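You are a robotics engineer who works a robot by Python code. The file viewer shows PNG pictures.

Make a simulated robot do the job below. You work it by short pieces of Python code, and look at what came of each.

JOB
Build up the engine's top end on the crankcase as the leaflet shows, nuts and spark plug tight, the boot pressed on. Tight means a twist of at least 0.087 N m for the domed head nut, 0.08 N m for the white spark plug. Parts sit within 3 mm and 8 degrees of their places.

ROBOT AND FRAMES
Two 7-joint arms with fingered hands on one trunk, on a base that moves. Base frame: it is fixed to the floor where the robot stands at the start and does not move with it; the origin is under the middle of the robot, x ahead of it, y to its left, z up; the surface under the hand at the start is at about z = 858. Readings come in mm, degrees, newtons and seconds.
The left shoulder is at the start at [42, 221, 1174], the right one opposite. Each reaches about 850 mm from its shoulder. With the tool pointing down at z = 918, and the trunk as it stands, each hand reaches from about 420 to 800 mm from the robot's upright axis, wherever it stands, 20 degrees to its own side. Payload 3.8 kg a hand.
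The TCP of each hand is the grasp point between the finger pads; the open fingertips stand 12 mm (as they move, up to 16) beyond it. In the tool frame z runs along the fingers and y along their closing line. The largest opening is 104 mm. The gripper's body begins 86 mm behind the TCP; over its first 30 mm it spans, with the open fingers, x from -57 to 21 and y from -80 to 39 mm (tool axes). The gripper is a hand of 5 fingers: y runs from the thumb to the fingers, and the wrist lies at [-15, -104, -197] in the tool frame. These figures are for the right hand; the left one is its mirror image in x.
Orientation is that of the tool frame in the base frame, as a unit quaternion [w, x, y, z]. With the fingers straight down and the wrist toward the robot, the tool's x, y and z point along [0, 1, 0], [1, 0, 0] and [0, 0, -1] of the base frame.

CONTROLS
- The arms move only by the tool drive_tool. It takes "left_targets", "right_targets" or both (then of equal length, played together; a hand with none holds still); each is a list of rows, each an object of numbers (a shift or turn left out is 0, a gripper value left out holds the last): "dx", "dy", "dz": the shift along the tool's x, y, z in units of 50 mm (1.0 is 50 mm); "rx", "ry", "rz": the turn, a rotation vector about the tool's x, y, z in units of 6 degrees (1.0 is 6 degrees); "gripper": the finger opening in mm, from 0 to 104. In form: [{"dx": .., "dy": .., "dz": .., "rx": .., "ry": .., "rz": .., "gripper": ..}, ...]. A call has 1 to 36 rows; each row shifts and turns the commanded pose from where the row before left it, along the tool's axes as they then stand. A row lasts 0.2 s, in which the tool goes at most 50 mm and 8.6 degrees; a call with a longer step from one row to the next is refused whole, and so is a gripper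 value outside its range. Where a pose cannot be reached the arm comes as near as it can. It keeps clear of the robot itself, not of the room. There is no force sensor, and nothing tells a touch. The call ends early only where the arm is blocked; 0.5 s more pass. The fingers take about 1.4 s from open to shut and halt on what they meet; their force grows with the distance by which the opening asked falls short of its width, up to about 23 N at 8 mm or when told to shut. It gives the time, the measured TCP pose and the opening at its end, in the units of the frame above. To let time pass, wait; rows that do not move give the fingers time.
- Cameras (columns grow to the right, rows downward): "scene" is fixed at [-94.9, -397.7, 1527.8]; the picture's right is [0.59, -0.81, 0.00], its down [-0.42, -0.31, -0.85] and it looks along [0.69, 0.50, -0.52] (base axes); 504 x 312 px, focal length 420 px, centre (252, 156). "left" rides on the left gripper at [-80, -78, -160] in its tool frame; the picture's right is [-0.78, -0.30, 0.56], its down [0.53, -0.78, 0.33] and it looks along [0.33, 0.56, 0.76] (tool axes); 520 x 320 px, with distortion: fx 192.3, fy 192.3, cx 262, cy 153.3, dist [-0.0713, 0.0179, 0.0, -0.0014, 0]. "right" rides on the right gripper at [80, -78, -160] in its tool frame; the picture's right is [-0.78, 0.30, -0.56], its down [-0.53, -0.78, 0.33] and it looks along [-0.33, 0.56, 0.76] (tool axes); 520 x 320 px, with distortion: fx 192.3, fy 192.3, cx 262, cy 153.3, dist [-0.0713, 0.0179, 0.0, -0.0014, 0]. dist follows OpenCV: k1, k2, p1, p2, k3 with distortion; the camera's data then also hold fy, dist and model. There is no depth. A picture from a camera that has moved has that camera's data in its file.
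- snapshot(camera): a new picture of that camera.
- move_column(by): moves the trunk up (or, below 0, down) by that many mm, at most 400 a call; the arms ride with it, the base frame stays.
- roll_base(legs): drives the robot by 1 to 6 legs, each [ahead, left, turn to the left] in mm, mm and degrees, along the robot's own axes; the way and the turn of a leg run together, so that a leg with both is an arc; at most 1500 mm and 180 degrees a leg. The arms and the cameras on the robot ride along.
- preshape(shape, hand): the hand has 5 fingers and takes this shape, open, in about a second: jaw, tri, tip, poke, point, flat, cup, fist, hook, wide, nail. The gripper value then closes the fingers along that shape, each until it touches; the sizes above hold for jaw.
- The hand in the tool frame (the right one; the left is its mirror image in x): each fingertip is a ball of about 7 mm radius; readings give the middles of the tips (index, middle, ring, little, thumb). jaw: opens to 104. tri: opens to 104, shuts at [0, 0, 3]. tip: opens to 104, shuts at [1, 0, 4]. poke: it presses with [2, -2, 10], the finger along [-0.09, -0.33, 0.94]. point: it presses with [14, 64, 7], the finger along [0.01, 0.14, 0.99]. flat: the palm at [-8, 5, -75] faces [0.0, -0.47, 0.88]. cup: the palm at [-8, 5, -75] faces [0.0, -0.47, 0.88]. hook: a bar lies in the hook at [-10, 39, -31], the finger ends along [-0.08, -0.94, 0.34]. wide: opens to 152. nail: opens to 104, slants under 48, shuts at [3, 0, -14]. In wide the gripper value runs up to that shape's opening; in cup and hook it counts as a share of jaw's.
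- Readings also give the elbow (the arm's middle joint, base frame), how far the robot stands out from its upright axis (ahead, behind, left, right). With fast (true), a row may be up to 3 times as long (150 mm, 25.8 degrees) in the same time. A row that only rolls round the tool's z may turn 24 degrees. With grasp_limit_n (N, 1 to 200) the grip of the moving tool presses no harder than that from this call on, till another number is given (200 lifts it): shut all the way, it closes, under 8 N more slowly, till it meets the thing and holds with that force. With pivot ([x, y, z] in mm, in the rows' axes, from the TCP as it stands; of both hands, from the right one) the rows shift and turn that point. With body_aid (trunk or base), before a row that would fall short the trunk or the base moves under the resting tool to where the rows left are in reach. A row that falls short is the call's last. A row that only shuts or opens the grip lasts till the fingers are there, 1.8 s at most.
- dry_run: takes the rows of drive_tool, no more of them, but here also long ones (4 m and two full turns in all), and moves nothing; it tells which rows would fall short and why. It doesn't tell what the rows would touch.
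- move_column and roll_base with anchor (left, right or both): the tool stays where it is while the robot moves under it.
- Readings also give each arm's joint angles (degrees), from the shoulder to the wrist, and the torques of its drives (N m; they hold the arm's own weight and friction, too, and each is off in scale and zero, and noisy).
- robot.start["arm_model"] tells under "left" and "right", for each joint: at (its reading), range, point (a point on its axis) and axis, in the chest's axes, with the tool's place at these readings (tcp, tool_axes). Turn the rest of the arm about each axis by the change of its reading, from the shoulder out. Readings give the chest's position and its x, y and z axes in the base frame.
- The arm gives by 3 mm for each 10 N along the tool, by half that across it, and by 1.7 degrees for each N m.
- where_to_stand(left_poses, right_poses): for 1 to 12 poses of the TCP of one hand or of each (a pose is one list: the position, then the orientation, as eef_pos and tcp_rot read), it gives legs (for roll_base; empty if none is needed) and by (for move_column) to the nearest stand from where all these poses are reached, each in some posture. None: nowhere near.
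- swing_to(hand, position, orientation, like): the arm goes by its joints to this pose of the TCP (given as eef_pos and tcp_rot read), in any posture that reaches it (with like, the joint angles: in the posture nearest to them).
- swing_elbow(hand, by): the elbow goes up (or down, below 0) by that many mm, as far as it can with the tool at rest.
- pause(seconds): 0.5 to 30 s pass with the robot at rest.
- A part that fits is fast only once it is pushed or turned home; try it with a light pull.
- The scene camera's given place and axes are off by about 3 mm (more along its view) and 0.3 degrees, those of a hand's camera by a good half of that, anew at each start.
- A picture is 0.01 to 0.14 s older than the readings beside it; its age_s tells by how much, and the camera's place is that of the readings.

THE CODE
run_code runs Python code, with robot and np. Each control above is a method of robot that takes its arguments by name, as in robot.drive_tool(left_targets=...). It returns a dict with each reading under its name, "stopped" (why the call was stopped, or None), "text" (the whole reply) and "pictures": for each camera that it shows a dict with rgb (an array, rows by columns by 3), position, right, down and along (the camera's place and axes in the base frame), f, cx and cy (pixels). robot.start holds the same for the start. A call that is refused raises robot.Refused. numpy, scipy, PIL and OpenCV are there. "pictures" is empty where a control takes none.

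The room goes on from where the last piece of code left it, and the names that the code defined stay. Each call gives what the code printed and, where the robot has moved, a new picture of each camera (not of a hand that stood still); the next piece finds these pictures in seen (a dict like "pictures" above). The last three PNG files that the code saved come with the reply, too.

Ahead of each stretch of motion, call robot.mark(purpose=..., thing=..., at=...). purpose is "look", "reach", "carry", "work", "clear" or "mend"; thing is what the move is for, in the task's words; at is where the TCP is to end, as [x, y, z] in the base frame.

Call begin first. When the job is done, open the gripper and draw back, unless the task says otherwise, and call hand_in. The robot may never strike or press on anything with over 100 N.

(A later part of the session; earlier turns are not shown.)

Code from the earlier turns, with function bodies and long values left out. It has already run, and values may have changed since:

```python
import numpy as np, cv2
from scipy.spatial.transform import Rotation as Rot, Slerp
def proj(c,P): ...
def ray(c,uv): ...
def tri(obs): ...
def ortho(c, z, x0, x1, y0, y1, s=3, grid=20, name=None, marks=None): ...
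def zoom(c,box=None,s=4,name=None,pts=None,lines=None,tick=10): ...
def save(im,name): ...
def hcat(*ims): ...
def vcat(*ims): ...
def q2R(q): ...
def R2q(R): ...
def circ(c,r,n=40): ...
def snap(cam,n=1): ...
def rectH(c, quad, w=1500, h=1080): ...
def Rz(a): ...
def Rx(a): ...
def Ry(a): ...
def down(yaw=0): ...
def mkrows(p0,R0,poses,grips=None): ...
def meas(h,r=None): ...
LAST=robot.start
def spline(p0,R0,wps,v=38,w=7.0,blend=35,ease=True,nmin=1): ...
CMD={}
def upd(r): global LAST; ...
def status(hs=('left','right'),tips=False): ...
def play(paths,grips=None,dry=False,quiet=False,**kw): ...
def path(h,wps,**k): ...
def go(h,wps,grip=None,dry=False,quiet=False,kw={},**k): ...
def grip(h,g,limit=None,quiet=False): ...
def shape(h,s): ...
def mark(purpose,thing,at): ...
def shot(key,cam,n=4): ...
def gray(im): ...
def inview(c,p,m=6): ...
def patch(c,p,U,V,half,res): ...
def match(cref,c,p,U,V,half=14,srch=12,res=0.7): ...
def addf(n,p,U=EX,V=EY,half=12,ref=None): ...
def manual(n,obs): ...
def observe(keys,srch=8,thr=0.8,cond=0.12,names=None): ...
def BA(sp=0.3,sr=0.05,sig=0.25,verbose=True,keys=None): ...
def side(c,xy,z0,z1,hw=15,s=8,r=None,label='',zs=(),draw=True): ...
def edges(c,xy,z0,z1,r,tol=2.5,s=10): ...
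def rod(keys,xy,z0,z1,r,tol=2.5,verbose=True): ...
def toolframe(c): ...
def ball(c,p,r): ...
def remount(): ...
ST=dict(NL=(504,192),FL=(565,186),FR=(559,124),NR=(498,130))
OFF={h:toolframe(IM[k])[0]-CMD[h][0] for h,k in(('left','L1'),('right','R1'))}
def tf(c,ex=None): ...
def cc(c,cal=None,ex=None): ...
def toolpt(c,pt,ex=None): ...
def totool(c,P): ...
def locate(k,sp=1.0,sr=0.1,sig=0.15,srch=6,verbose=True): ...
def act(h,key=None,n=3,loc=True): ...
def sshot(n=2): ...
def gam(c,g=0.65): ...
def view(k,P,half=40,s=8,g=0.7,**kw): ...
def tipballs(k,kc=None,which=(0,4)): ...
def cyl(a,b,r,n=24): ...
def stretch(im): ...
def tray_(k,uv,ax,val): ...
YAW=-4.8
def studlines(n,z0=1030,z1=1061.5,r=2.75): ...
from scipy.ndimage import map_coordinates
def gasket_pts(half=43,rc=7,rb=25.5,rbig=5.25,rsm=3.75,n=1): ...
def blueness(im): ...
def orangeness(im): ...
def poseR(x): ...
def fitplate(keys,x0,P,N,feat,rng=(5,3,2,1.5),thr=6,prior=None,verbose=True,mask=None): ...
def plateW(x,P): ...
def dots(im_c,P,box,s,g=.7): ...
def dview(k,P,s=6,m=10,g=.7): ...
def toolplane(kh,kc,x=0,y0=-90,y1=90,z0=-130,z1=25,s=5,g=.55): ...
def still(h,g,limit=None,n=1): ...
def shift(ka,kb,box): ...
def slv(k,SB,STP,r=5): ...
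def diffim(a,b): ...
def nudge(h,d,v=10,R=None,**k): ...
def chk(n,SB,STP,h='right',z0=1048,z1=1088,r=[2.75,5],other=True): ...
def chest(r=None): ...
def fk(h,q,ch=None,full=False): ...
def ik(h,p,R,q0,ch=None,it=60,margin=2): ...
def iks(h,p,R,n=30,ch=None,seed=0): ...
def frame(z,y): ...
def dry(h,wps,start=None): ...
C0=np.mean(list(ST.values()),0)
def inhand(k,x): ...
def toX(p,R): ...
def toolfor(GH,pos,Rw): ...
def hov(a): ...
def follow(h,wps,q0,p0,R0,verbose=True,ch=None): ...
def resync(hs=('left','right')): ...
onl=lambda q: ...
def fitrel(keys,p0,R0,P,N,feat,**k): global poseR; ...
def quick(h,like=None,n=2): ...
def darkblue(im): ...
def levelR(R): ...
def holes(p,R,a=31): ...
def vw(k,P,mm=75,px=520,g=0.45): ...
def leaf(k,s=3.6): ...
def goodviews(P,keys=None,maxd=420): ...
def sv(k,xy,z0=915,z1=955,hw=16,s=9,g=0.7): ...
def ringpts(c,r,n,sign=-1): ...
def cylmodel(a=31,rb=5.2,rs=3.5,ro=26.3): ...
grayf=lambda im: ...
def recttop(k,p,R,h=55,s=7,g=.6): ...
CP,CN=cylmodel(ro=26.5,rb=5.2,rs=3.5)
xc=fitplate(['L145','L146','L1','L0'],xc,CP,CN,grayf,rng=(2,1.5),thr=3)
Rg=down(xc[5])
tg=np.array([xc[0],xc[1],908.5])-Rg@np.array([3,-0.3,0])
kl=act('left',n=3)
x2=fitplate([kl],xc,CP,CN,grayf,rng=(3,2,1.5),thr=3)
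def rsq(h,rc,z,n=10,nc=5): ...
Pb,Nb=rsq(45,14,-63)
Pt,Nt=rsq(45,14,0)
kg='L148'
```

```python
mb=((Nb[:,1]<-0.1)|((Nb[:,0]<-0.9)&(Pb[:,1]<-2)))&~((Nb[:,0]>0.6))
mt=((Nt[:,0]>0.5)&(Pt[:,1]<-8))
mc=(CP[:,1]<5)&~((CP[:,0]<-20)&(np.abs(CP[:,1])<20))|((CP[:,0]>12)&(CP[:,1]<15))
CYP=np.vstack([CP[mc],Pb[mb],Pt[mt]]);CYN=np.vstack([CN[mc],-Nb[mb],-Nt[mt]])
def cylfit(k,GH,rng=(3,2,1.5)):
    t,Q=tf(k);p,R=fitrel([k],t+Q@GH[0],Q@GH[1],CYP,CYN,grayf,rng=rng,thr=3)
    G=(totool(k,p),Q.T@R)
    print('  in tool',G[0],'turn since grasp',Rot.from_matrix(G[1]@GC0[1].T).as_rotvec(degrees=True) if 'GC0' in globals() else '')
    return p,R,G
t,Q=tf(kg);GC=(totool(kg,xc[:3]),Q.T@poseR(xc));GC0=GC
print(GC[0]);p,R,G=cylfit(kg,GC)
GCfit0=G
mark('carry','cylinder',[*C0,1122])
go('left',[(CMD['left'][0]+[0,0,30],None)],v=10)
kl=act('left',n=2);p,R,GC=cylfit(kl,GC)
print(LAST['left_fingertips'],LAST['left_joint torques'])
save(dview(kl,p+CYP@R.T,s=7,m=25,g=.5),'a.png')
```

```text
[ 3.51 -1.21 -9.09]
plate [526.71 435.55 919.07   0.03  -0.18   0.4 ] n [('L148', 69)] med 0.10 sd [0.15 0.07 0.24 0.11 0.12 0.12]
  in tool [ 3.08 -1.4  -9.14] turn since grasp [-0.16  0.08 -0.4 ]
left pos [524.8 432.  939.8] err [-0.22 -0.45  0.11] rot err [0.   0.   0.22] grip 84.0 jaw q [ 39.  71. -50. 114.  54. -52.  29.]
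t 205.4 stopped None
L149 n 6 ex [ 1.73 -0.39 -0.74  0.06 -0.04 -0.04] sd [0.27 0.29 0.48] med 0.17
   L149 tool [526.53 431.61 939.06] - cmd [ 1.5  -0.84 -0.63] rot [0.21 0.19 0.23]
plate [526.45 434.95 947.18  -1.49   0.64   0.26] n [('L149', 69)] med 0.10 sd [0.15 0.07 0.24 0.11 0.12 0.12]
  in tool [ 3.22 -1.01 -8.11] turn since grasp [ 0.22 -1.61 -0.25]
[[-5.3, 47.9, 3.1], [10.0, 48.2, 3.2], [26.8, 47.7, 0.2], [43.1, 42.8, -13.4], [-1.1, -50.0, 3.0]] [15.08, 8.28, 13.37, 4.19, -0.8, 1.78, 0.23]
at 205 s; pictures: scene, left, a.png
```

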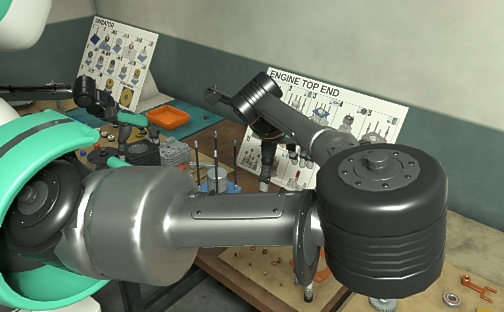

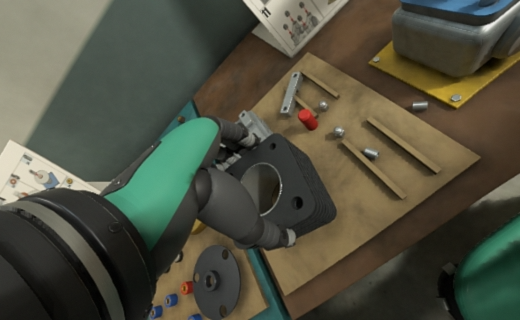

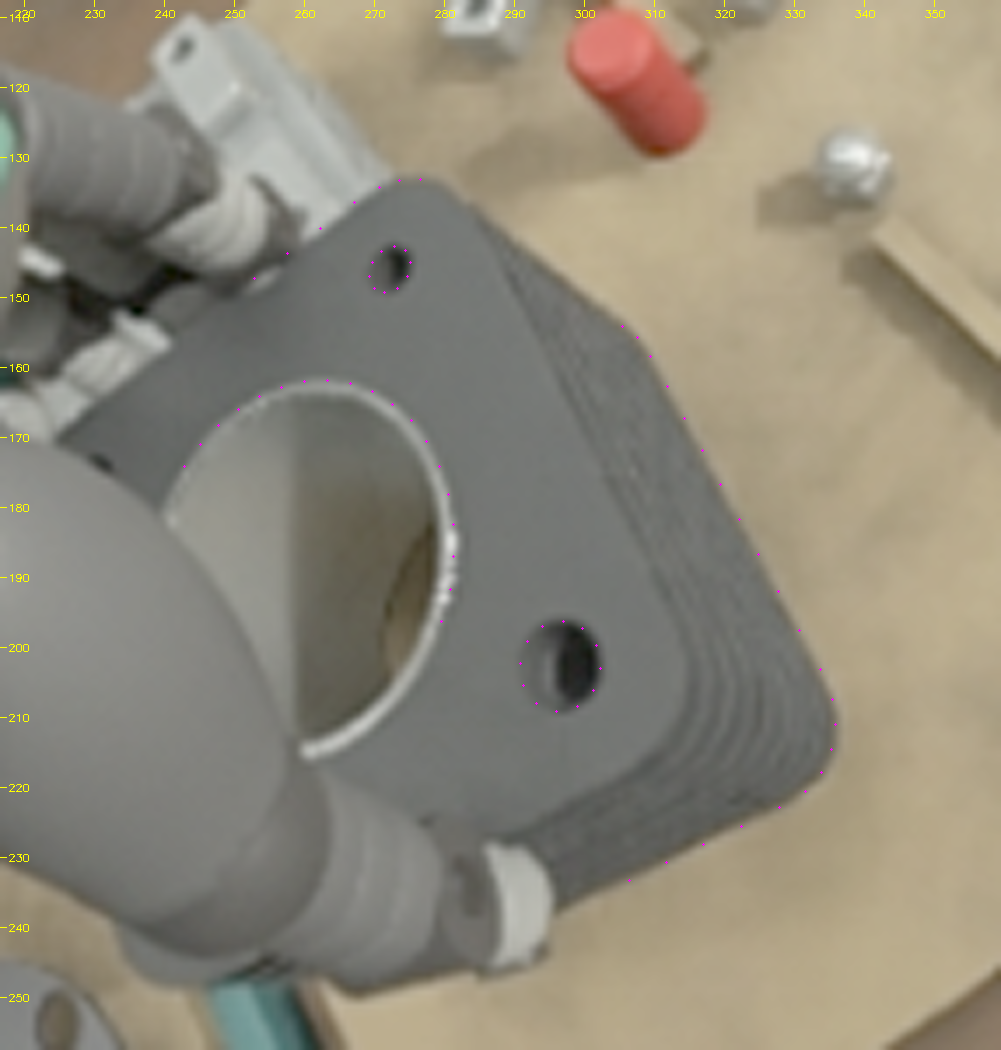

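```python
kl2=quick('left',like=kl,n=1);z0=GC[0][2];p,R,GC=cylfit(kl2,GC)
Wc=Rz(YAW-90)
def toolpose(G,pos,W): 
    Rt=W@G[1].T;return np.array(pos,float)-Rt@G[0],Rt
tt,Rt=toolpose(GC,[*C0,1062+63+10],Wc)
print(tt,LAST['time_s'])
if GC[0][2]-z0<1.0:
    R0_=CMD['left'][1];sl=Slerp([0,1],Rot.from_matrix([R0_,Rt]))
    go('left',[(np.array([526,415,1075.]),sl(.25).as_matrix()),(np.array([527,290,1145.]),sl(.7).as_matrix()),(tt+[0,25,14],sl(.97).as_matrix()),(tt,Rt)],v=32,w=6,blend=45)
    kl=act('left',n=2);p,R,GC=cylfit(kl,GC)
    print(LAST['left_fingertips'],Rot.from_matrix(R@Wc.T).as_rotvec(degrees=True))
    holes(p+R@[0,0,-63],R)
    ks=sshot()
    save(hcat(dview(kl,p+CYP@R.T,s=6,m=35,g=.5),view(ks,p-[0,0,50],35,10,.7)),'a.png')
```

```text
plate [526.48 434.93 947.19   0.02   0.01  -0.02] n [('L150', 69)] med 0.10 sd [0.15 0.07 0.24 0.11 0.12 0.11]
  in tool [ 3.2  -0.98 -8.12] turn since grasp [ 0.23 -1.59 -0.23]
[ 526.93  156.27 1126.77] 205.4
left pos [ 526.9  155.  1128.1] err [-0.03 -1.27  1.33] rot err [-0.26  0.14  0.24] grip 84.2 jaw q [ 75.  24. -53.  86.  93. -86. -39.]
t 209.1 stopped None
L151 n 28 ex [ 2.28  0.35  0.17 -0.04 -0.11 -0.15] sd [0.38 0.31 0.28] med 0.20
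   L151 tool [ 529.18  155.35 1128.27] - cmd [ 2.26 -0.91  1.49] rot [-0.14 -0.23  0.24]
plate [ 532.44  156.44 1135.4     0.1     0.92    0.28] n [('L151', 63)] med 0.19 sd [0.1  0.15 0.25 0.12 0.13 0.13]
  in tool [ 3.44 -1.29 -7.01] turn since grasp [ 0.26 -2.51 -0.51]
[[-7.0, 46.6, 4.2], [10.0, 48.2, 3.2], [26.8, 47.7, 0.2], [43.1, 44.6, -12.8], [-1.1, -50.0, 3.0]] [-0.04  0.69  0.52]
NR [ 498.46  127.8  1072.82] [ 2.09 -0.72]
FL [ 564.91  184.99 1071.98] [ 1.45 -0.55]
FR [ 560.28  123.16 1072.09] [ 2.09 -0.33]
NL [ 503.09  189.62 1072.72] [ 1.46 -1.04]
at 209 s; pictures: scene, left, a.png
```

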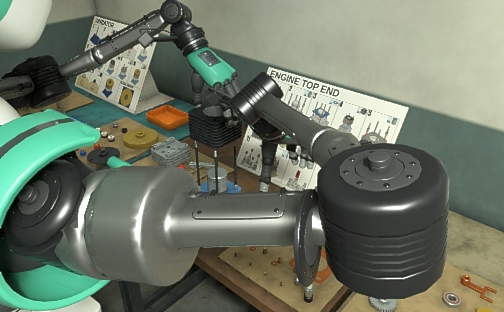

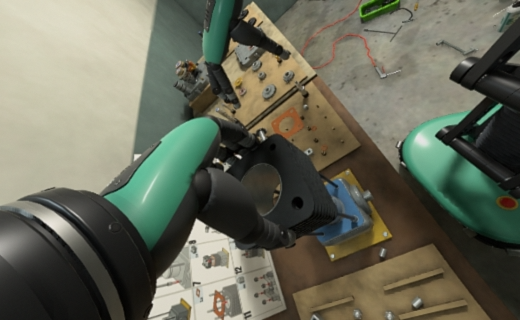

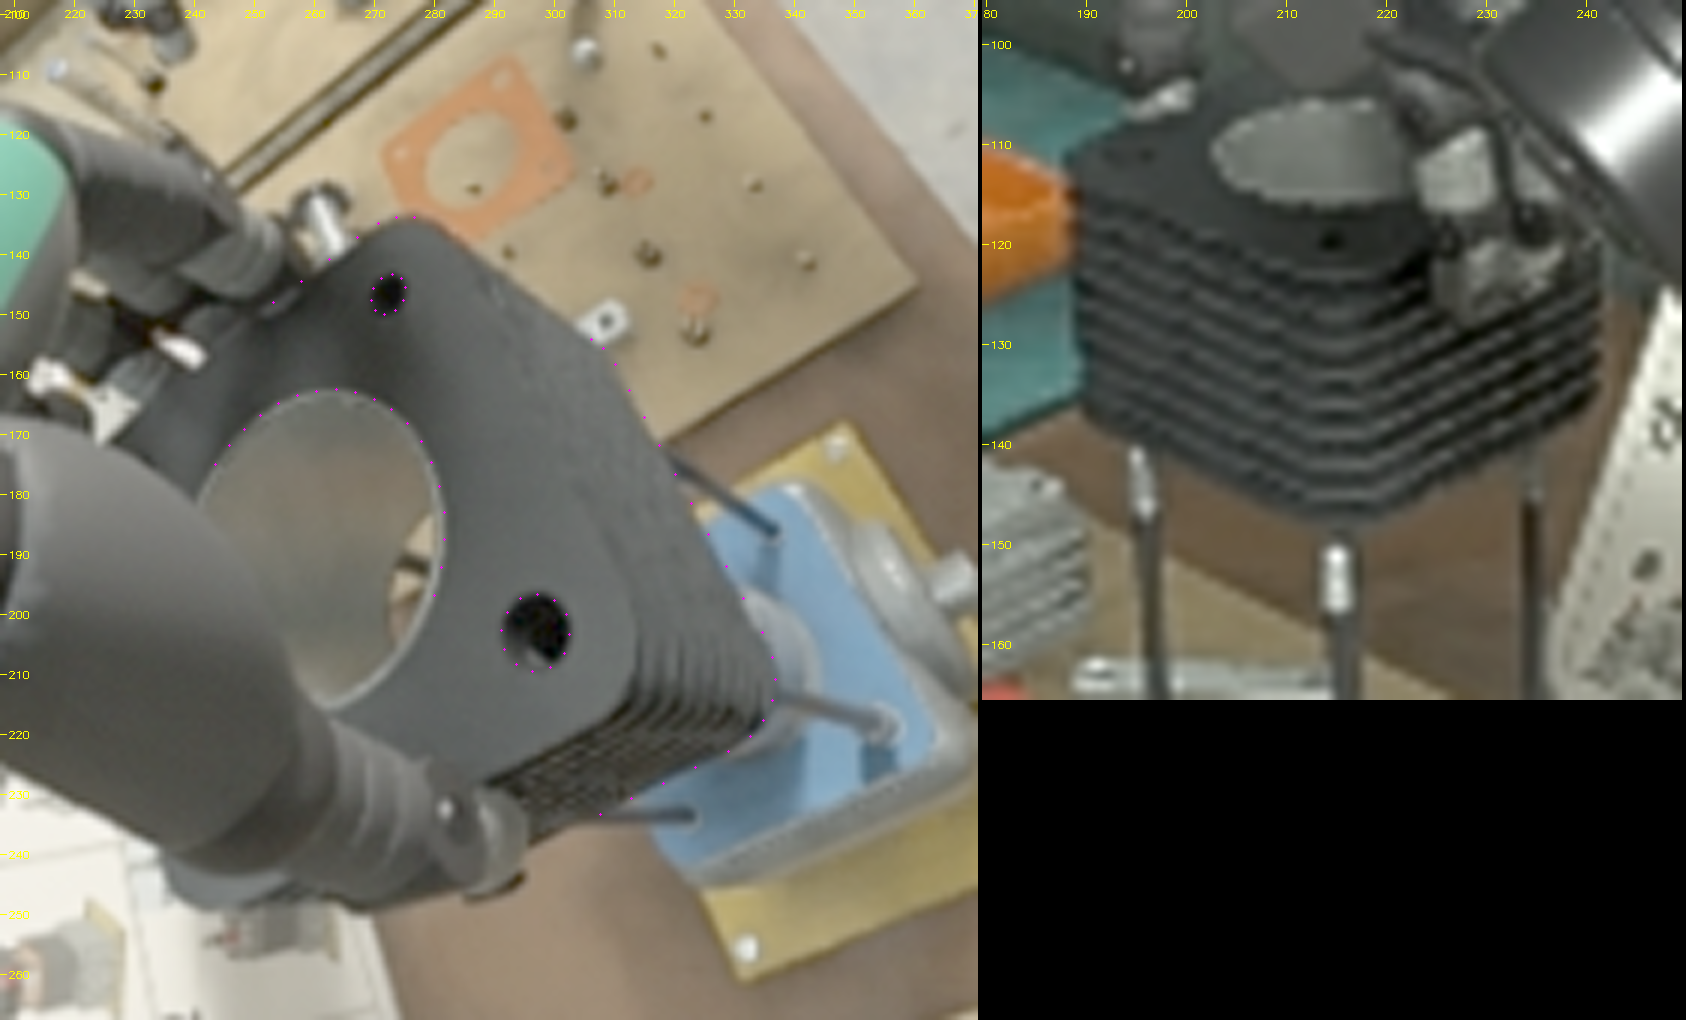

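```python
def movepart(h,p,R,pt,W,piv=(0,0,0)):
    """command that takes a held part from pose (p,R) to (pt,W) (pt is for the part's point piv)"""
    c,Cq=CMD[h];dR=W@R.T;a=p+R@np.array(piv,float)-OFF[h]
    return np.array(pt,float)-OFF[h]+dR@(c-a),dR@Cq
c1,R1=movepart('left',p,R,[*C0,1065.5],Wc,piv=(0,0,-63))
go('left',[(c1,R1)],v=5,w=2)
kl=act('left',n=3);p,R,GC=cylfit(kl,GC)
print(LAST['left_fingertips'],Rot.from_matrix(R@Wc.T).as_rotvec(degrees=True))
holes(p+R@[0,0,-63],R)
ks=sshot(3);kr=act('right',n=3)
def silh(k,p,R,h=45,rc=14,z0=-63,z1=0):
    c=cc(k);v=R.T@(c['position']-p);Pb_,Nb_=rsq(h,rc,z0,12,6)
    m=((v-Pb_)*Nb_).sum(1)>0.15*np.linalg.norm(v);return Pb_[m],Nb_[m]
def edgeres(k,p,R,P,N,feat,sign=1,rng=2.5):
    c=cc(k);F=cv2.GaussianBlur(feat(c['rgb']),(0,0),.5);W=p+P@R.T;WN=N@R.T
    u=proj(c,W);n=proj(c,W+WN*.5)-u;tg=proj(c,W+np.cross(WN,R[:,2])*.5)-u;tg/=np.linalg.norm(tg,axis=1,keepdims=True)
    n-=tg*(n*tg).sum(1,keepdims=True);sc=np.linalg.norm(n,axis=1)/.5;n/=np.linalg.norm(n,axis=1,keepdims=True)
    t=np.arange(-rng,rng+.01,.1);S=u[:,None]+n[:,None]*t[None,:,None]
    g=sign*np.gradient(map_coordinates(F,[S[...,1],S[...,0]],order=3,mode='nearest'),.1,axis=1)
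    return t[g.argmax(1)],g.max(1),sc
ims=[]
for k in(ks,kr):
    P_,N_=silh(k,p,R);ims.append(dview(k,p+P_@R.T,s=14 if k==ks else 9,m=8,g=.6))
save(hcat(*ims),'a.png')
```

```text
left pos [ 525.6  157.  1120.3] err [1.12 0.09 0.46] rot err [ 0.12 -0.22  0.31] grip 84.2 jaw q [ 74.  25. -54.  87.  92. -86. -39.]
t 210.4 stopped None
L153 n 28 ex [ 1.78 -0.76  0.61 -0.08 -0.05  0.01] sd [0.37 0.31 0.28] med 0.19
   L153 tool [ 527.38  156.24 1120.91] - cmd [ 2.91 -0.67  1.07] rot [ 0.05 -0.43  0.24]
plate [ 530.46  157.41 1128.31   -0.01    0.01    0.07] n [('L153', 66)] med 0.13 sd [0.09 0.14 0.24 0.12 0.12 0.13]
  in tool [ 3.37 -1.41 -7.23] turn since grasp [ 0.26 -2.52 -0.58]
[[-7.0, 46.6, 4.2], [10.0, 48.2, 3.2], [26.8, 47.7, 0.2], [43.1, 44.6, -12.8], [-1.1, -50.0, 3.0]] [ 0.19 -0.19  0.07]
NR [ 497.22  129.28 1065.11] [0.84 0.77]
FL [ 564.12  185.95 1065.51] [0.66 0.41]
FR [ 559.01  124.17 1065.29] [0.82 0.67]
NL [ 502.33  191.07 1065.33] [0.69 0.41]
R155 n 78 ex [-0.12 -1.18  0.09 -0.01  0.08  0.07] sd [0.2  0.2  0.32] med 0.11
   R155 tool [ 480.38  -51.18 1081.59] - cmd [ 0.38 -1.18  1.59] rot [-0.03 -0.2  -0.39]
at 210 s; pictures: scene, left
```

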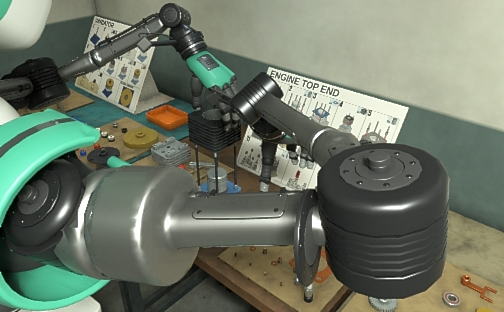

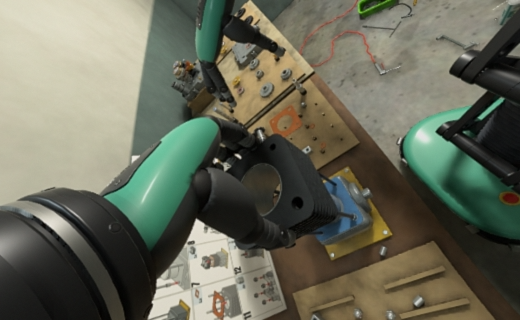

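```python
print([i.shape for i in ims])
L=[l for n in ST for l in studlines(n)]
P_,N_=silh(ks,p,R)
t_,g_,sc=edgeres(ks,p,R,P_,N_,grayf)
for a,b,c_,d in zip(P_,t_,g_,sc): print(a,round(b/d,2),round(c_,1),end=' | ')
im=view(ks,[*C0,1075],32,14,.6,lines=L+[p+rsq(45,14,-63)[0]@R.T])
save(hcat(im,zoom(gam(kr),(0,0,170,130),s=5,lines=L+[p+rsq(45,14,-63)[0]@R.T])),'b.png')
```

```text
[(406, 938, 3), (819, 1440, 3)]
[ 45. -30. -63.] -3.67 15.2 | [ 45.   -24.55 -63.  ] -3.35 16.8 | [ 45.   -19.09 -63.  ] -5.04 15.3 | [ 45.   -13.64 -63.  ] -3.38 14.7 | [ 45.    -8.18 -63.  ] -3.73 23.6 | [ 45.    -2.73 -63.  ] -2.72 29.8 | [ 45.     2.73 -63.  ] -2.05 33.5 | [ 45.     8.18 -63.  ] -2.74 30.9 | [ 45.    13.64 -63.  ] -3.1 26.0 | [ 45.    19.09 -63.  ] -2.42 27.7 | [ 45.    24.55 -63.  ] -3.81 22.2 | [ 45.  30. -63.] -1.74 21.6 | [ 44.65  34.12 -63.  ] 7.45 47.5 | [ 43.61  37.07 -63.  ] 5.81 89.2 | [-37.07 -43.61 -63.  ] -1.21 19.3 | [-34.12 -44.65 -63.  ] -1.99 21.3 | [-30. -45. -63.] -3.02 24.5 | [-24.55 -45.   -63.  ] -3.01 18.0 | [-19.09 -45.   -63.  ] -0.33 12.2 | [-13.64 -45.   -63.  ] -0.33 47.9 | [ -8.18 -45.   -63.  ] -1.65 13.3 | [ -2.73 -45.   -63.  ] -2.31 17.6 | [  2.73 -45.   -63.  ] -2.3 16.3 | [  8.18 -45.   -63.  ] -3.28 14.3 | [ 13.64 -45.   -63.  ] -3.27 13.4 | [ 19.09 -45.   -63.  ] -2.93 14.8 | [ 24.55 -45.   -63.  ] -3.57 14.9 | [ 30. -45. -63.] -1.29 9.8 | [ 34.12 -44.65 -63.  ] -9.08 8.5 | [ 37.07 -43.61 -63.  ] -3.54 8.7 | [ 39.73 -41.95 -63.  ] -0.82 43.5 | [ 41.95 -39.73 -63.  ] -0.41 46.0 | [ 43.61 -37.07 -63.  ] -5.58 11.8 | [ 44.65 -34.12 -63.  ] -5.2 14.3 |
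at 210 s; pictures: b.png
```

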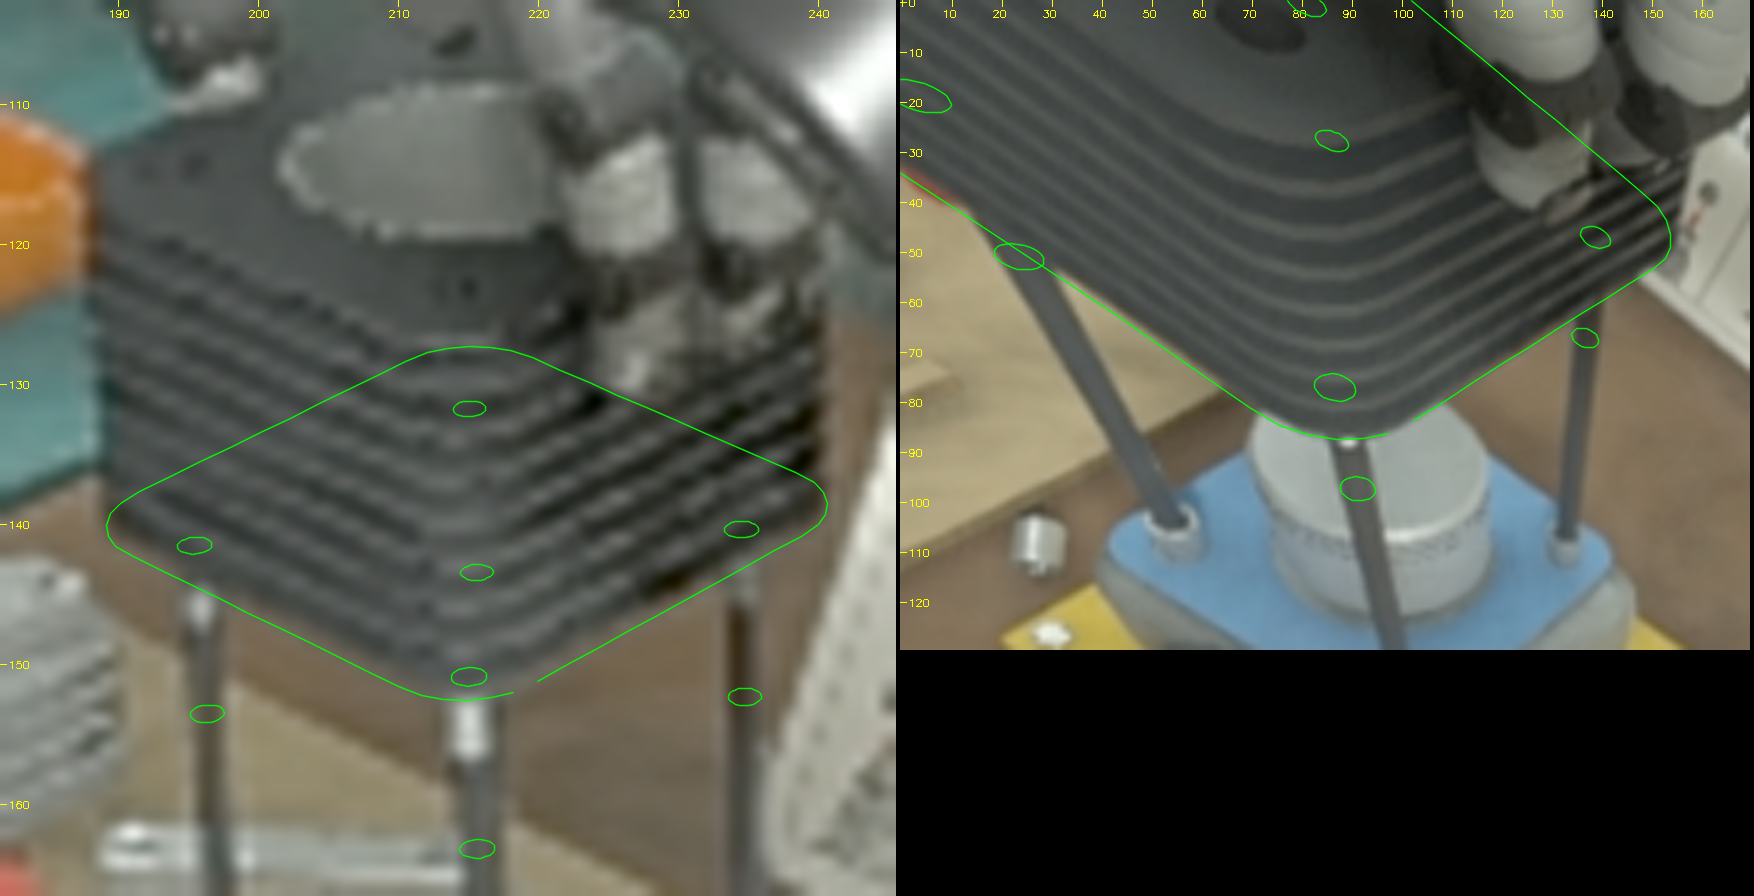

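```python
def fitmulti(models,p,R,feat,rng=(2.5,1.5),thr=3,**k):
    P=np.vstack([m[0] for m in models.values()]);N=np.vstack([m[1] for m in models.values()])
    idx=np.concatenate([[i]*len(m[0]) for i,m in enumerate(models.values())]);ks_=list(models)
    return fitrel(ks_,p,R,P,N,feat,rng=rng,thr=thr,mask=lambda k_,u:idx==ks_.index(k_),**k)
P_,N_=silh(kr,p,R)
t_,g_,sc=edgeres(kr,p,R,P_,N_,grayf)
for a,b,c_,d in zip(P_,t_,g_,sc): print(a[:2],round(b/d,2),round(c_,1),end=' | ')
print()
p2,R2=fitmulti({kl:(CYP,CYN),kr:(P_,-N_)},p,R,grayf)
print(Rot.from_matrix(R2@Wc.T).as_rotvec(degrees=True));holes(p2+R2@[0,0,-63],R2)
for n in ST: print(n,ST[n],rod([kr,kl],ST[n][:2],1000,1030,2.75,verbose=False) if n in('NL','NR') else '')
```

```text
[ 45. -30.] -0.32 39.3 | [ 45.   -24.55] -0.08 35.4 | [ 45.   -19.09] -0.5 9.7 | [ 45.   -13.64] -0.34 14.5 | [45.   -8.18] -0.26 21.8 | [45.   -2.73] -0.36 23.2 | [45.    2.73] -0.91 19.8 | [45.    8.18] -1.47 16.4 | [45.   13.64] 2.34 13.2 | [45.   19.09] -0.67 14.4 | [45.   24.55] -0.78 12.7 | [45. 30.] -0.3 47.0 | [44.65 34.12] -0.18 30.0 | [-34.12 -44.65] 1.49 4.0 | [-30. -45.] 1.73 3.3 | [-24.55 -45.  ] 0.22 3.6 | [-19.09 -45.  ] 1.65 15.6 | [-13.64 -45.  ] 0.69 28.0 | [ -8.18 -45.  ] 0.85 40.7 | [ -2.73 -45.  ] -1.73 4.2 | [  2.73 -45.  ] -0.8 43.8 | [  8.18 -45.  ] -0.81 42.7 | [ 13.64 -45.  ] -0.82 34.8 | [ 19.09 -45.  ] -0.82 29.4 | [ 24.55 -45.  ] -0.83 24.5 | [ 30. -45.] -1.6 6.4 | [ 34.12 -44.65] -0.82 53.0 | [ 37.07 -43.61] -0.29 46.6 | [ 39.73 -41.95] -0.19 35.9 | [ 41.95 -39.73] -0.19 84.0 | [ 43.61 -37.07] 0.19 42.5 | [ 44.65 -34.12] -0.26 39.0 | 
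plate [ 530.43  157.61 1128.6     0.03   -0.24    0.28] n [('L153', 65), ('R155', 27)] med 0.19 sd [0.07 0.08 0.11 0.12 0.1  0.11]
[ 0.22 -0.42  0.35]
NR [ 497.58  129.36 1065.25] [1.21 0.85]
FL [ 564.21  186.36 1065.96] [0.75 0.81]
FR [ 559.4   124.54 1065.68] [1.21 1.05]
NL [ 502.4   191.17 1065.52] [0.76 0.51]
NL [501.63 190.66] [501.92 190.66]
FL [563.46 185.54] 
FR [558.19 123.49] 
NR [496.37 128.51] [494.62 126.76]
at 210 s; pictures: none, as the robot has not moved
```

```python
c0,R0_=CMD['left']
R1=Rot.from_rotvec([-0.15,0.25,-0.2],degrees=True).as_matrix()@R0_
go('left',[(c0+[-0.65,-0.45,-1.2],R1),(c0+[-0.65,-0.45,-9],None)],v=2.2,blend=0,ease=False)
kl=act('left',n=2);p,R,G=cylfit(kl,GC)
print(LAST['left_fingertips'],Rot.from_matrix(R@Wc.T).as_rotvec(degrees=True),LAST['left_joint torques'])
holes(p+R@[0,0,-63],R)
kr=quick('right',like='R155',n=2)
save(zoom(gam(kr),(0,0,170,130),s=5,lines=L+[p+rsq(45,14,-63)[0]@R.T]),'b.png')
```

```text
left pos [ 524.   155.2 1112.1] err [ 0.17 -1.26  1.26] rot err [ 0.19 -0.13 -0.07] grip 84.2 jaw q [ 73.  25. -54.  87.  92. -85. -40.]
t 211.9 stopped None
L156 n 24 ex [ 2.22 -0.52 -0.23 -0.1  -0.08 -0.04] sd [0.36 0.3  0.3 ] med 0.19
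   L156 tool [ 526.22  154.68 1111.87] - cmd [ 2.4  -1.78  1.03] rot [ 0.3  -0.49 -0.04]
plate [ 529.46  155.54 1118.84    0.15   -0.01    0.01] n [('L156', 65)] med 0.14 sd [0.1  0.16 0.26 0.14 0.12 0.12]
  in tool [ 3.5  -1.17 -6.8 ] turn since grasp [ 0.41 -2.52 -0.59]
[[-7.0, 46.6, 4.2], [10.0, 48.2, 3.2], [26.8, 47.7, 0.2], [43.1, 44.6, -12.8], [-1.1, -50.0, 3.0]] [ 0.44 -0.01 -0.39] [20.61, -0.8, 12.45, 4.26, 1.37, 1.66, 0.18]
NR [ 495.8   127.95 1055.62] [-0.57 -0.56]
FL [ 563.16  184.09 1056.06] [-0.3  -1.45]
FR [ 557.55  122.35 1055.59] [-0.64 -1.15]
NL [ 501.41  189.7  1056.09] [-0.22 -0.96]
at 212 s; pictures: scene, left, b.png
```

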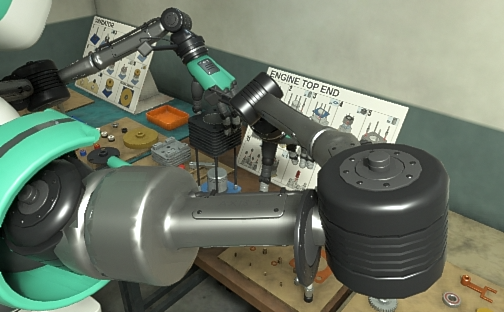

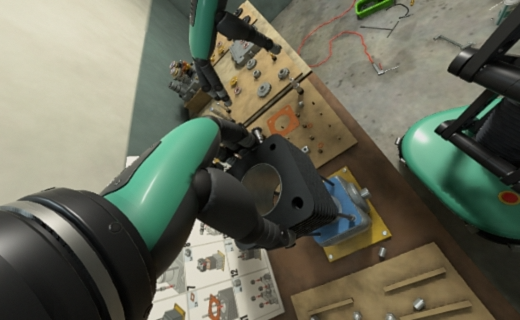

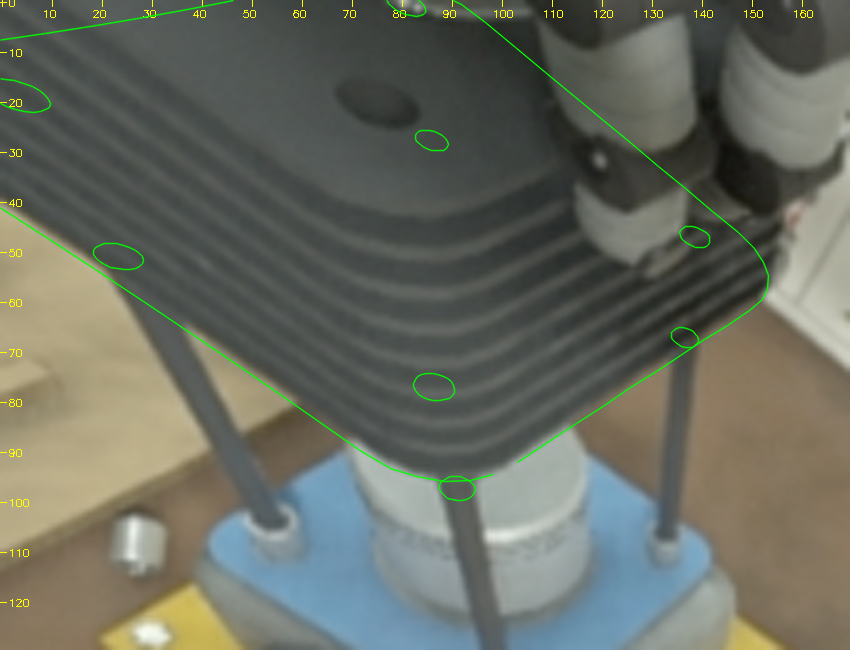

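```python
GC=G
c0,R0_=CMD['left']
mark('carry','cylinder',[*C0,1010])
go('left',[(c0+[0.3,0.9,-5],None),(c0+[0.3,0.9,-20],None)],v=5,blend=0,ease=False,quiet=True)
e=meas('left')[0]-CMD['left'][0];print(e)
if e[2]<3:
    go('left',[(c0+[0.3,0.9,-77],None)],v=12)
kl=act('left',n=2);p,R,G=cylfit(kl,GC)
print(LAST['left_fingertips'],Rot.from_matrix(R@Wc.T).as_rotvec(degrees=True),LAST['left_joint torques'])
holes(p+R@[0,0,-63],R)
kr=quick('right',like='R155',n=2)
save(hcat(zoom(gam(kr),(0,0,190,170),s=5),view(kl,p,70,6,.6)),'b.png')
```

```text
[ 1.97 -0.26  0.26]
left pos [ 524.8  156.7 1035.6] err [ 0.67 -0.66  1.76] rot err [ 0.19 -0.01 -0.07] grip 84.4 jaw q [ 65.  26. -56.  88.  88. -79. -45.]
t 214.9 stopped None
L158 n 23 ex [ 2.38 -1.19  0.25 -0.11  0.05 -0.01] sd [0.21 0.18 0.24] med 0.24
   L158 tool [ 527.18  155.51 1035.85] - cmd [ 3.05 -1.85  2.02] rot [ 0.35 -0.4  -0.02]
plate [ 530.96  156.43 1042.44    0.11    0.42    0.07] n [('L158', 63)] med 0.19 sd [0.11 0.19 0.28 0.17 0.14 0.17]
  in tool [ 4.   -1.29 -6.39] turn since grasp [ 0.47 -2.95 -0.66]
[[-7.0, 46.6, 4.2], [11.4, 48.0, 5.6], [26.8, 47.7, 0.2], [43.1, 44.6, -12.8], [-0.3, -49.9, 3.7]] [ 0.6   0.5  -0.31] [20.41, -1.45, 12.61, 5.63, 1.34, 1.85, 0.12]
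NR [496.78 128.97 979.44] [0.41 0.46]
FL [564.05 185.21 979.45] [ 0.59 -0.33]
FR [558.53 123.46 978.85] [ 0.35 -0.04]
NL [502.3  190.72 980.04] [0.67 0.06]
at 215 s; pictures: scene, left, b.png
```

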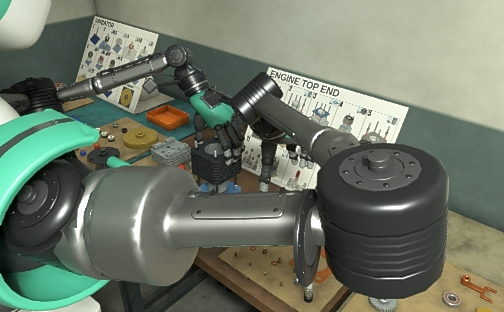

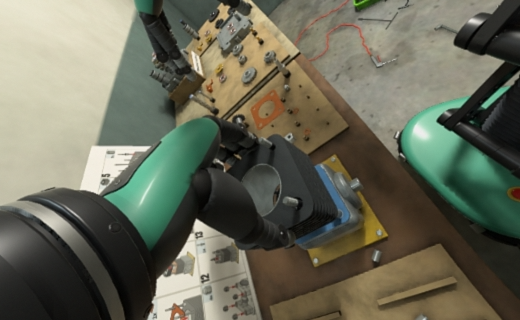

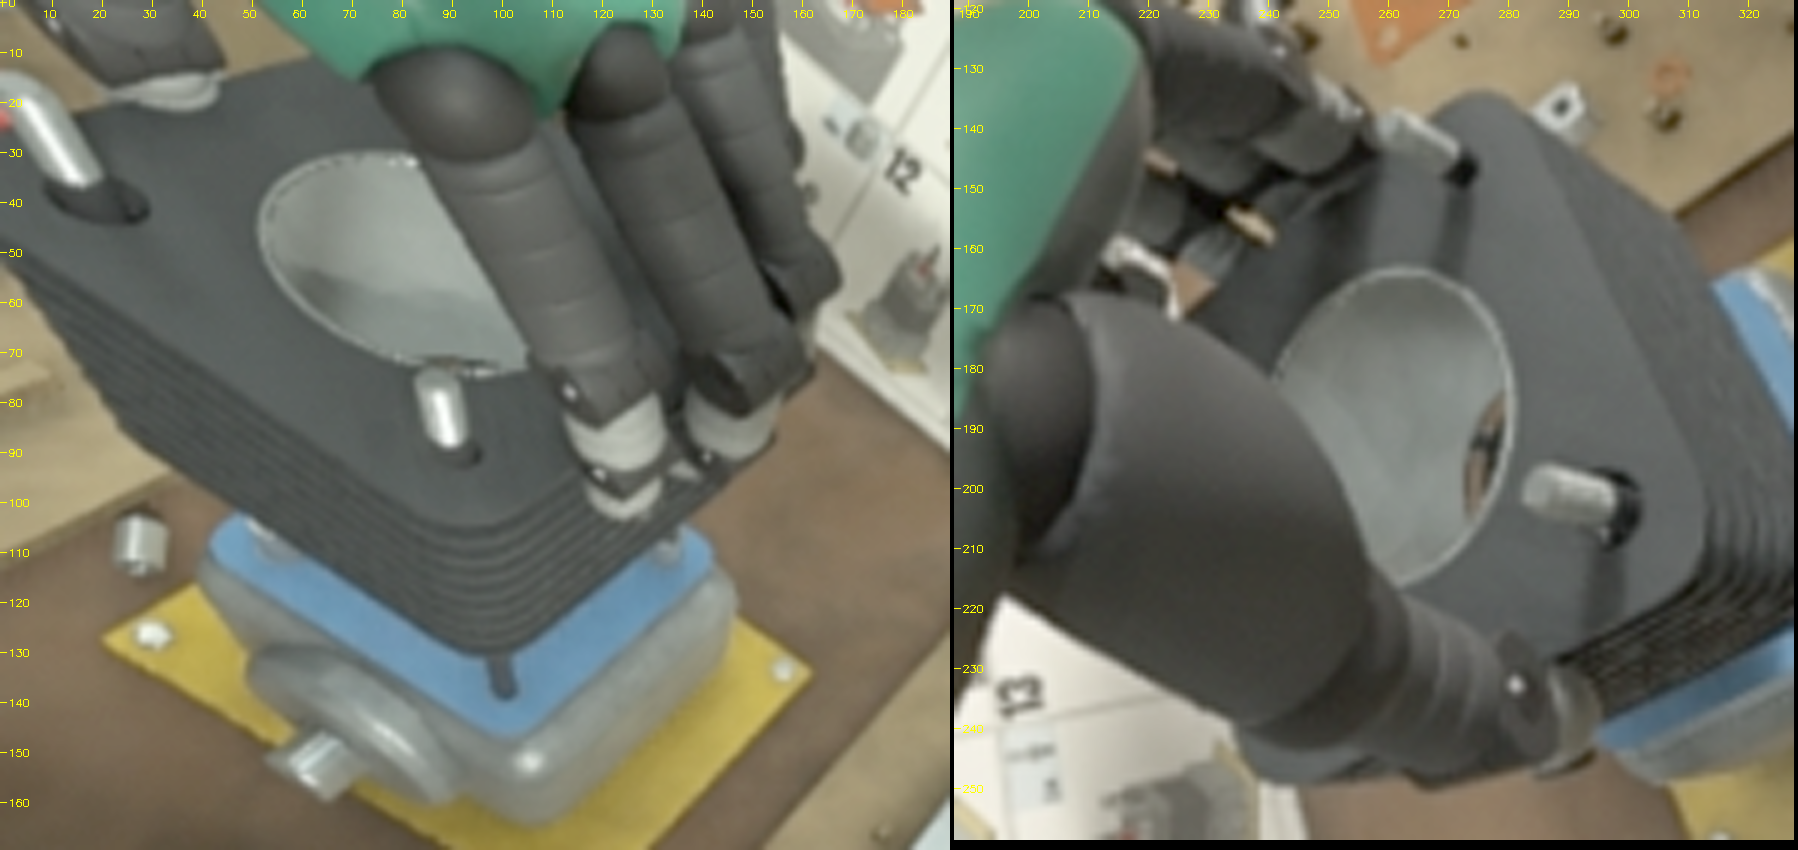

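```python
GC=G
def hit(kc,uv,kh,ax,val):
    c=cc(kc);t,Q=tf(kh);o=Q.T@(c['position']-t);d=Q.T@ray(c,uv);return o+d*(val-o[ax])/d[ax]
for nm,uv,x in[('idx MCP',(90,19),-7),('idx PIP',(118,76),-7),('idx DIP',(123,93),-7),('mid MCP',(123,14),11),('mid PIP',(146,73),11),('ring MCP',(143,7),27),('ring PIP',(159,55),27)]:
    print(nm,hit(kr,uv,kl,0,x))
for n in ST: print(n,totool(kl,[*ST[n][:2],1062]))
```

```text
idx MCP [ -7.    22.59 -70.65]
idx PIP [ -7.    42.42 -25.45]
idx DIP [-7.   46.77 -1.53]
mid MCP [ 11.    33.42 -77.51]
mid PIP [ 11.    57.26 -31.57]
ring MCP [ 27.    37.06 -81.04]
ring PIP [ 27.    57.13 -46.17]
NL [-27.6  -32.32 -27.66]
FL [ 34.35 -33.49 -24.51]
FR [ 35.37  28.78 -24.31]
NR [-26.56  30.04 -27.46]
at 215 s; pictures: none, as the robot has not moved
```

```python
c0,R0_=CMD['left']
go('left',[(c0+[-0.4,0,-8],None)],v=3,ease=False,quiet=True)
e=meas('left')[0]-CMD['left'][0];print(e)
kl=act('left',n=1);p,R,G=cylfit(kl,GC)
if G[0][2]>-8.5 and p[2]<1037:
    go('left',[(c0+[-0.4,0,-28],None)],v=6)
    kl=act('left',n=2);p,R,G=cylfit(kl,GC)
print(LAST['left_fingertips'],Rot.from_matrix(R@Wc.T).as_rotvec(degrees=True),LAST['left_joint torques'])
kr=quick('right',like='R155',n=2)
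save(hcat(zoom(gam(kr),(0,0,190,170),s=5),view(kl,p,70,6,.6)),'b.png')
```

```text
[ 0.47 -1.16  0.66]
L160 n 25 ex [ 2.07 -0.7   1.44  0.06  0.04 -0.07] sd [0.19 0.18 0.25] med 0.23
   L160 tool [ 526.27  155.5  1027.94] - cmd [ 2.54 -1.86  2.1 ] rot [ 0.26 -0.42 -0.04]
plate [ 530.09  156.63 1034.76   -0.13   -0.05    0.04] n [('L160', 61)] med 0.16 sd [0.1  0.17 0.28 0.14 0.12 0.15]
  in tool [ 4.03 -1.48 -6.63] turn since grasp [ 0.35 -2.89 -0.7 ]
left pos [ 525.9  156.1 1006.7] err [ 2.17 -1.26  0.86] rot err [ 0.19 -0.01 -0.07] grip 84.3 jaw q [ 63.  26. -58.  87.  87. -76. -47.]
t 217.3 stopped None
L161 n 21 ex [ 1.3  -0.46  0.57 -0.08 -0.03 -0.02] sd [0.18 0.18 0.26] med 0.16
   L161 tool [ 527.2   155.64 1007.27] - cmd [ 3.48 -1.72  1.43] rot [ 0.26 -0.29 -0.02]
plate [ 530.28  157.97 1015.68    1.45   -0.      0.54] n [('L161', 60)] med 0.18 sd [0.11 0.18 0.31 0.15 0.12 0.14]
  in tool [ 3.24 -2.6  -8.28] turn since grasp [ 1.93 -3.09 -1.17]
[[-7.0, 46.6, 4.2], [11.4, 48.0, 5.6], [26.8, 47.7, 0.2], [43.1, 44.6, -12.8], [-0.3, -49.9, 3.7]] [1.95 0.62 0.24] [19.05, -0.49, 11.44, 5.99, 1.42, 1.48, 0.13]
at 217 s; pictures: scene, left, b.png
```

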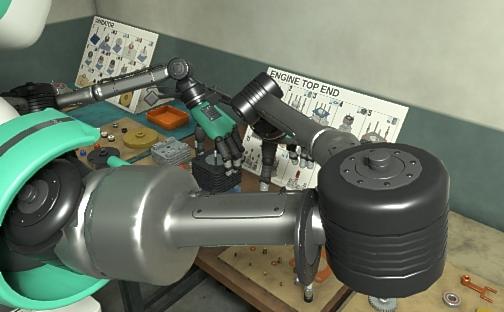

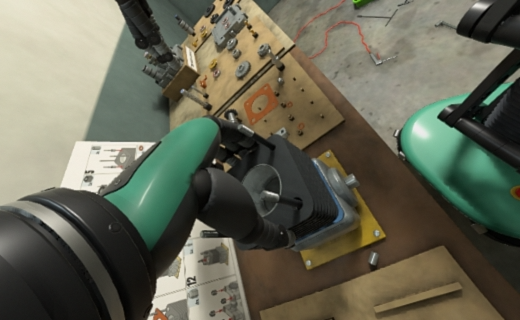

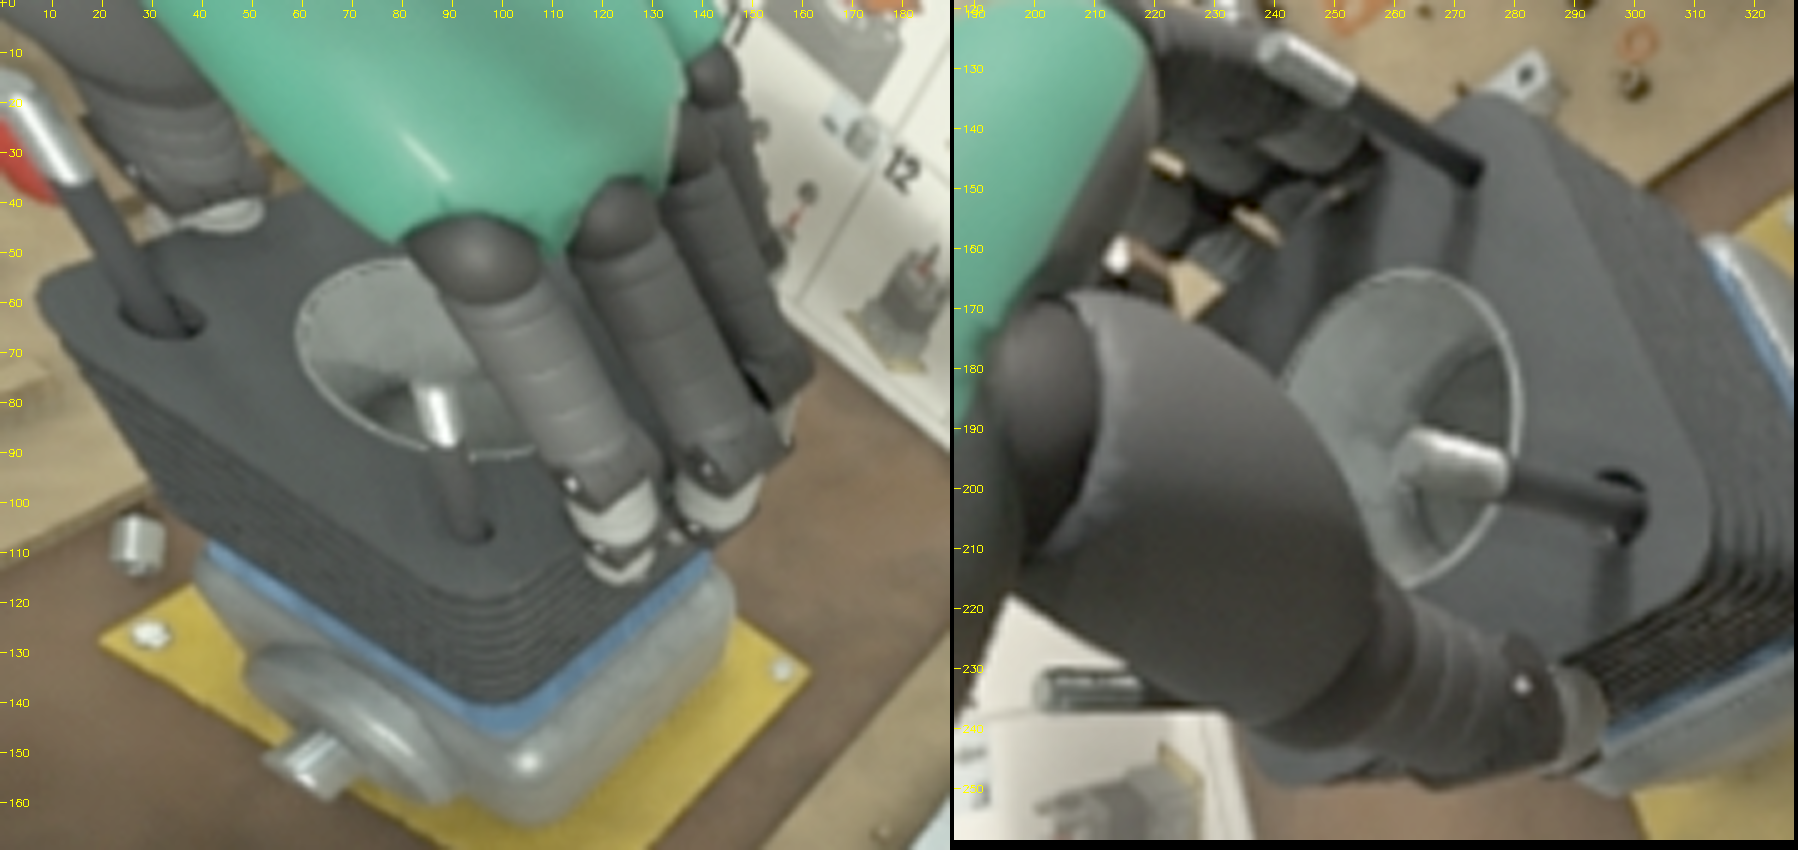

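```python
c0,R0_=CMD['left']
go('left',[(c0+[-0.5,0,-6],None)],v=3,ease=False)
print(LAST['left_fingertips'])
mark('clear','cylinder',c0+[0,0,80])
still('left',104,200,1)
kl=act('left',n=3)
kr=quick('right',like='R155',n=3)
p0=np.array([*C0,991.5])
Pq,Nq=CP.copy(),CN.copy()
p,R=fitrel([kl,kr],p0,Wc,CP,CN,grayf,rng=(4,2,1.5),thr=3)
save(hcat(zoom(gam(kr),(0,0,190,170),s=5,lines=[p0+rsq(45,14,-63)[0]@Wc.T,p0+rsq(45,14,0)[0]@Wc.T]),view(kl,p0,70,6,.6,lines=[p0+rsq(45,14,-63)[0]@Wc.T,p0+rsq(45,14,0)[0]@Wc.T])),'b.png')
```

```text
left pos [ 526.   156.1 1000.4] err [ 2.77 -1.26  0.56] rot err [ 0.18 -0.24  0.05] grip 84.3 jaw q [ 62.  26. -58.  87.  86. -76. -47.]
t 218.4 stopped None
[[-7.0, 46.6, 4.2], [11.2, 47.9, 4.1], [26.8, 47.7, 0.2], [43.1, 44.6, -12.8], [-0.3, -49.9, 3.7]]
left pos [ 524.4  156.  1001.8] err [ 1.17 -1.36  1.96] rot err [ 0.07 -0.12  0.04] grip 97.1 jaw q [ 62.  26. -58.  87.  86. -76. -47.]
t 223.9 stopped None
   tips [-5.5, 58.0, 2.6] [11.1, 59.2, 3.3] [-0.5, -59.8, 1.2]
L163 n 21 ex [ 1.34 -0.68  1.1  -0.1  -0.03 -0.09] sd [0.17 0.16 0.23] med 0.21
   L163 tool [ 525.74  155.32 1002.9 ] - cmd [ 2.52 -2.04  3.06] rot [ 0.29 -0.11  0.03]
plate [531.32 155.99 998.21   1.23   4.53   0.2 ] n [('L163', 28), ('R164', 43)] med 0.27 sd [0.07 0.09 0.18 0.26 0.28 0.16]
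at 228 s; pictures: scene, left, b.png
```

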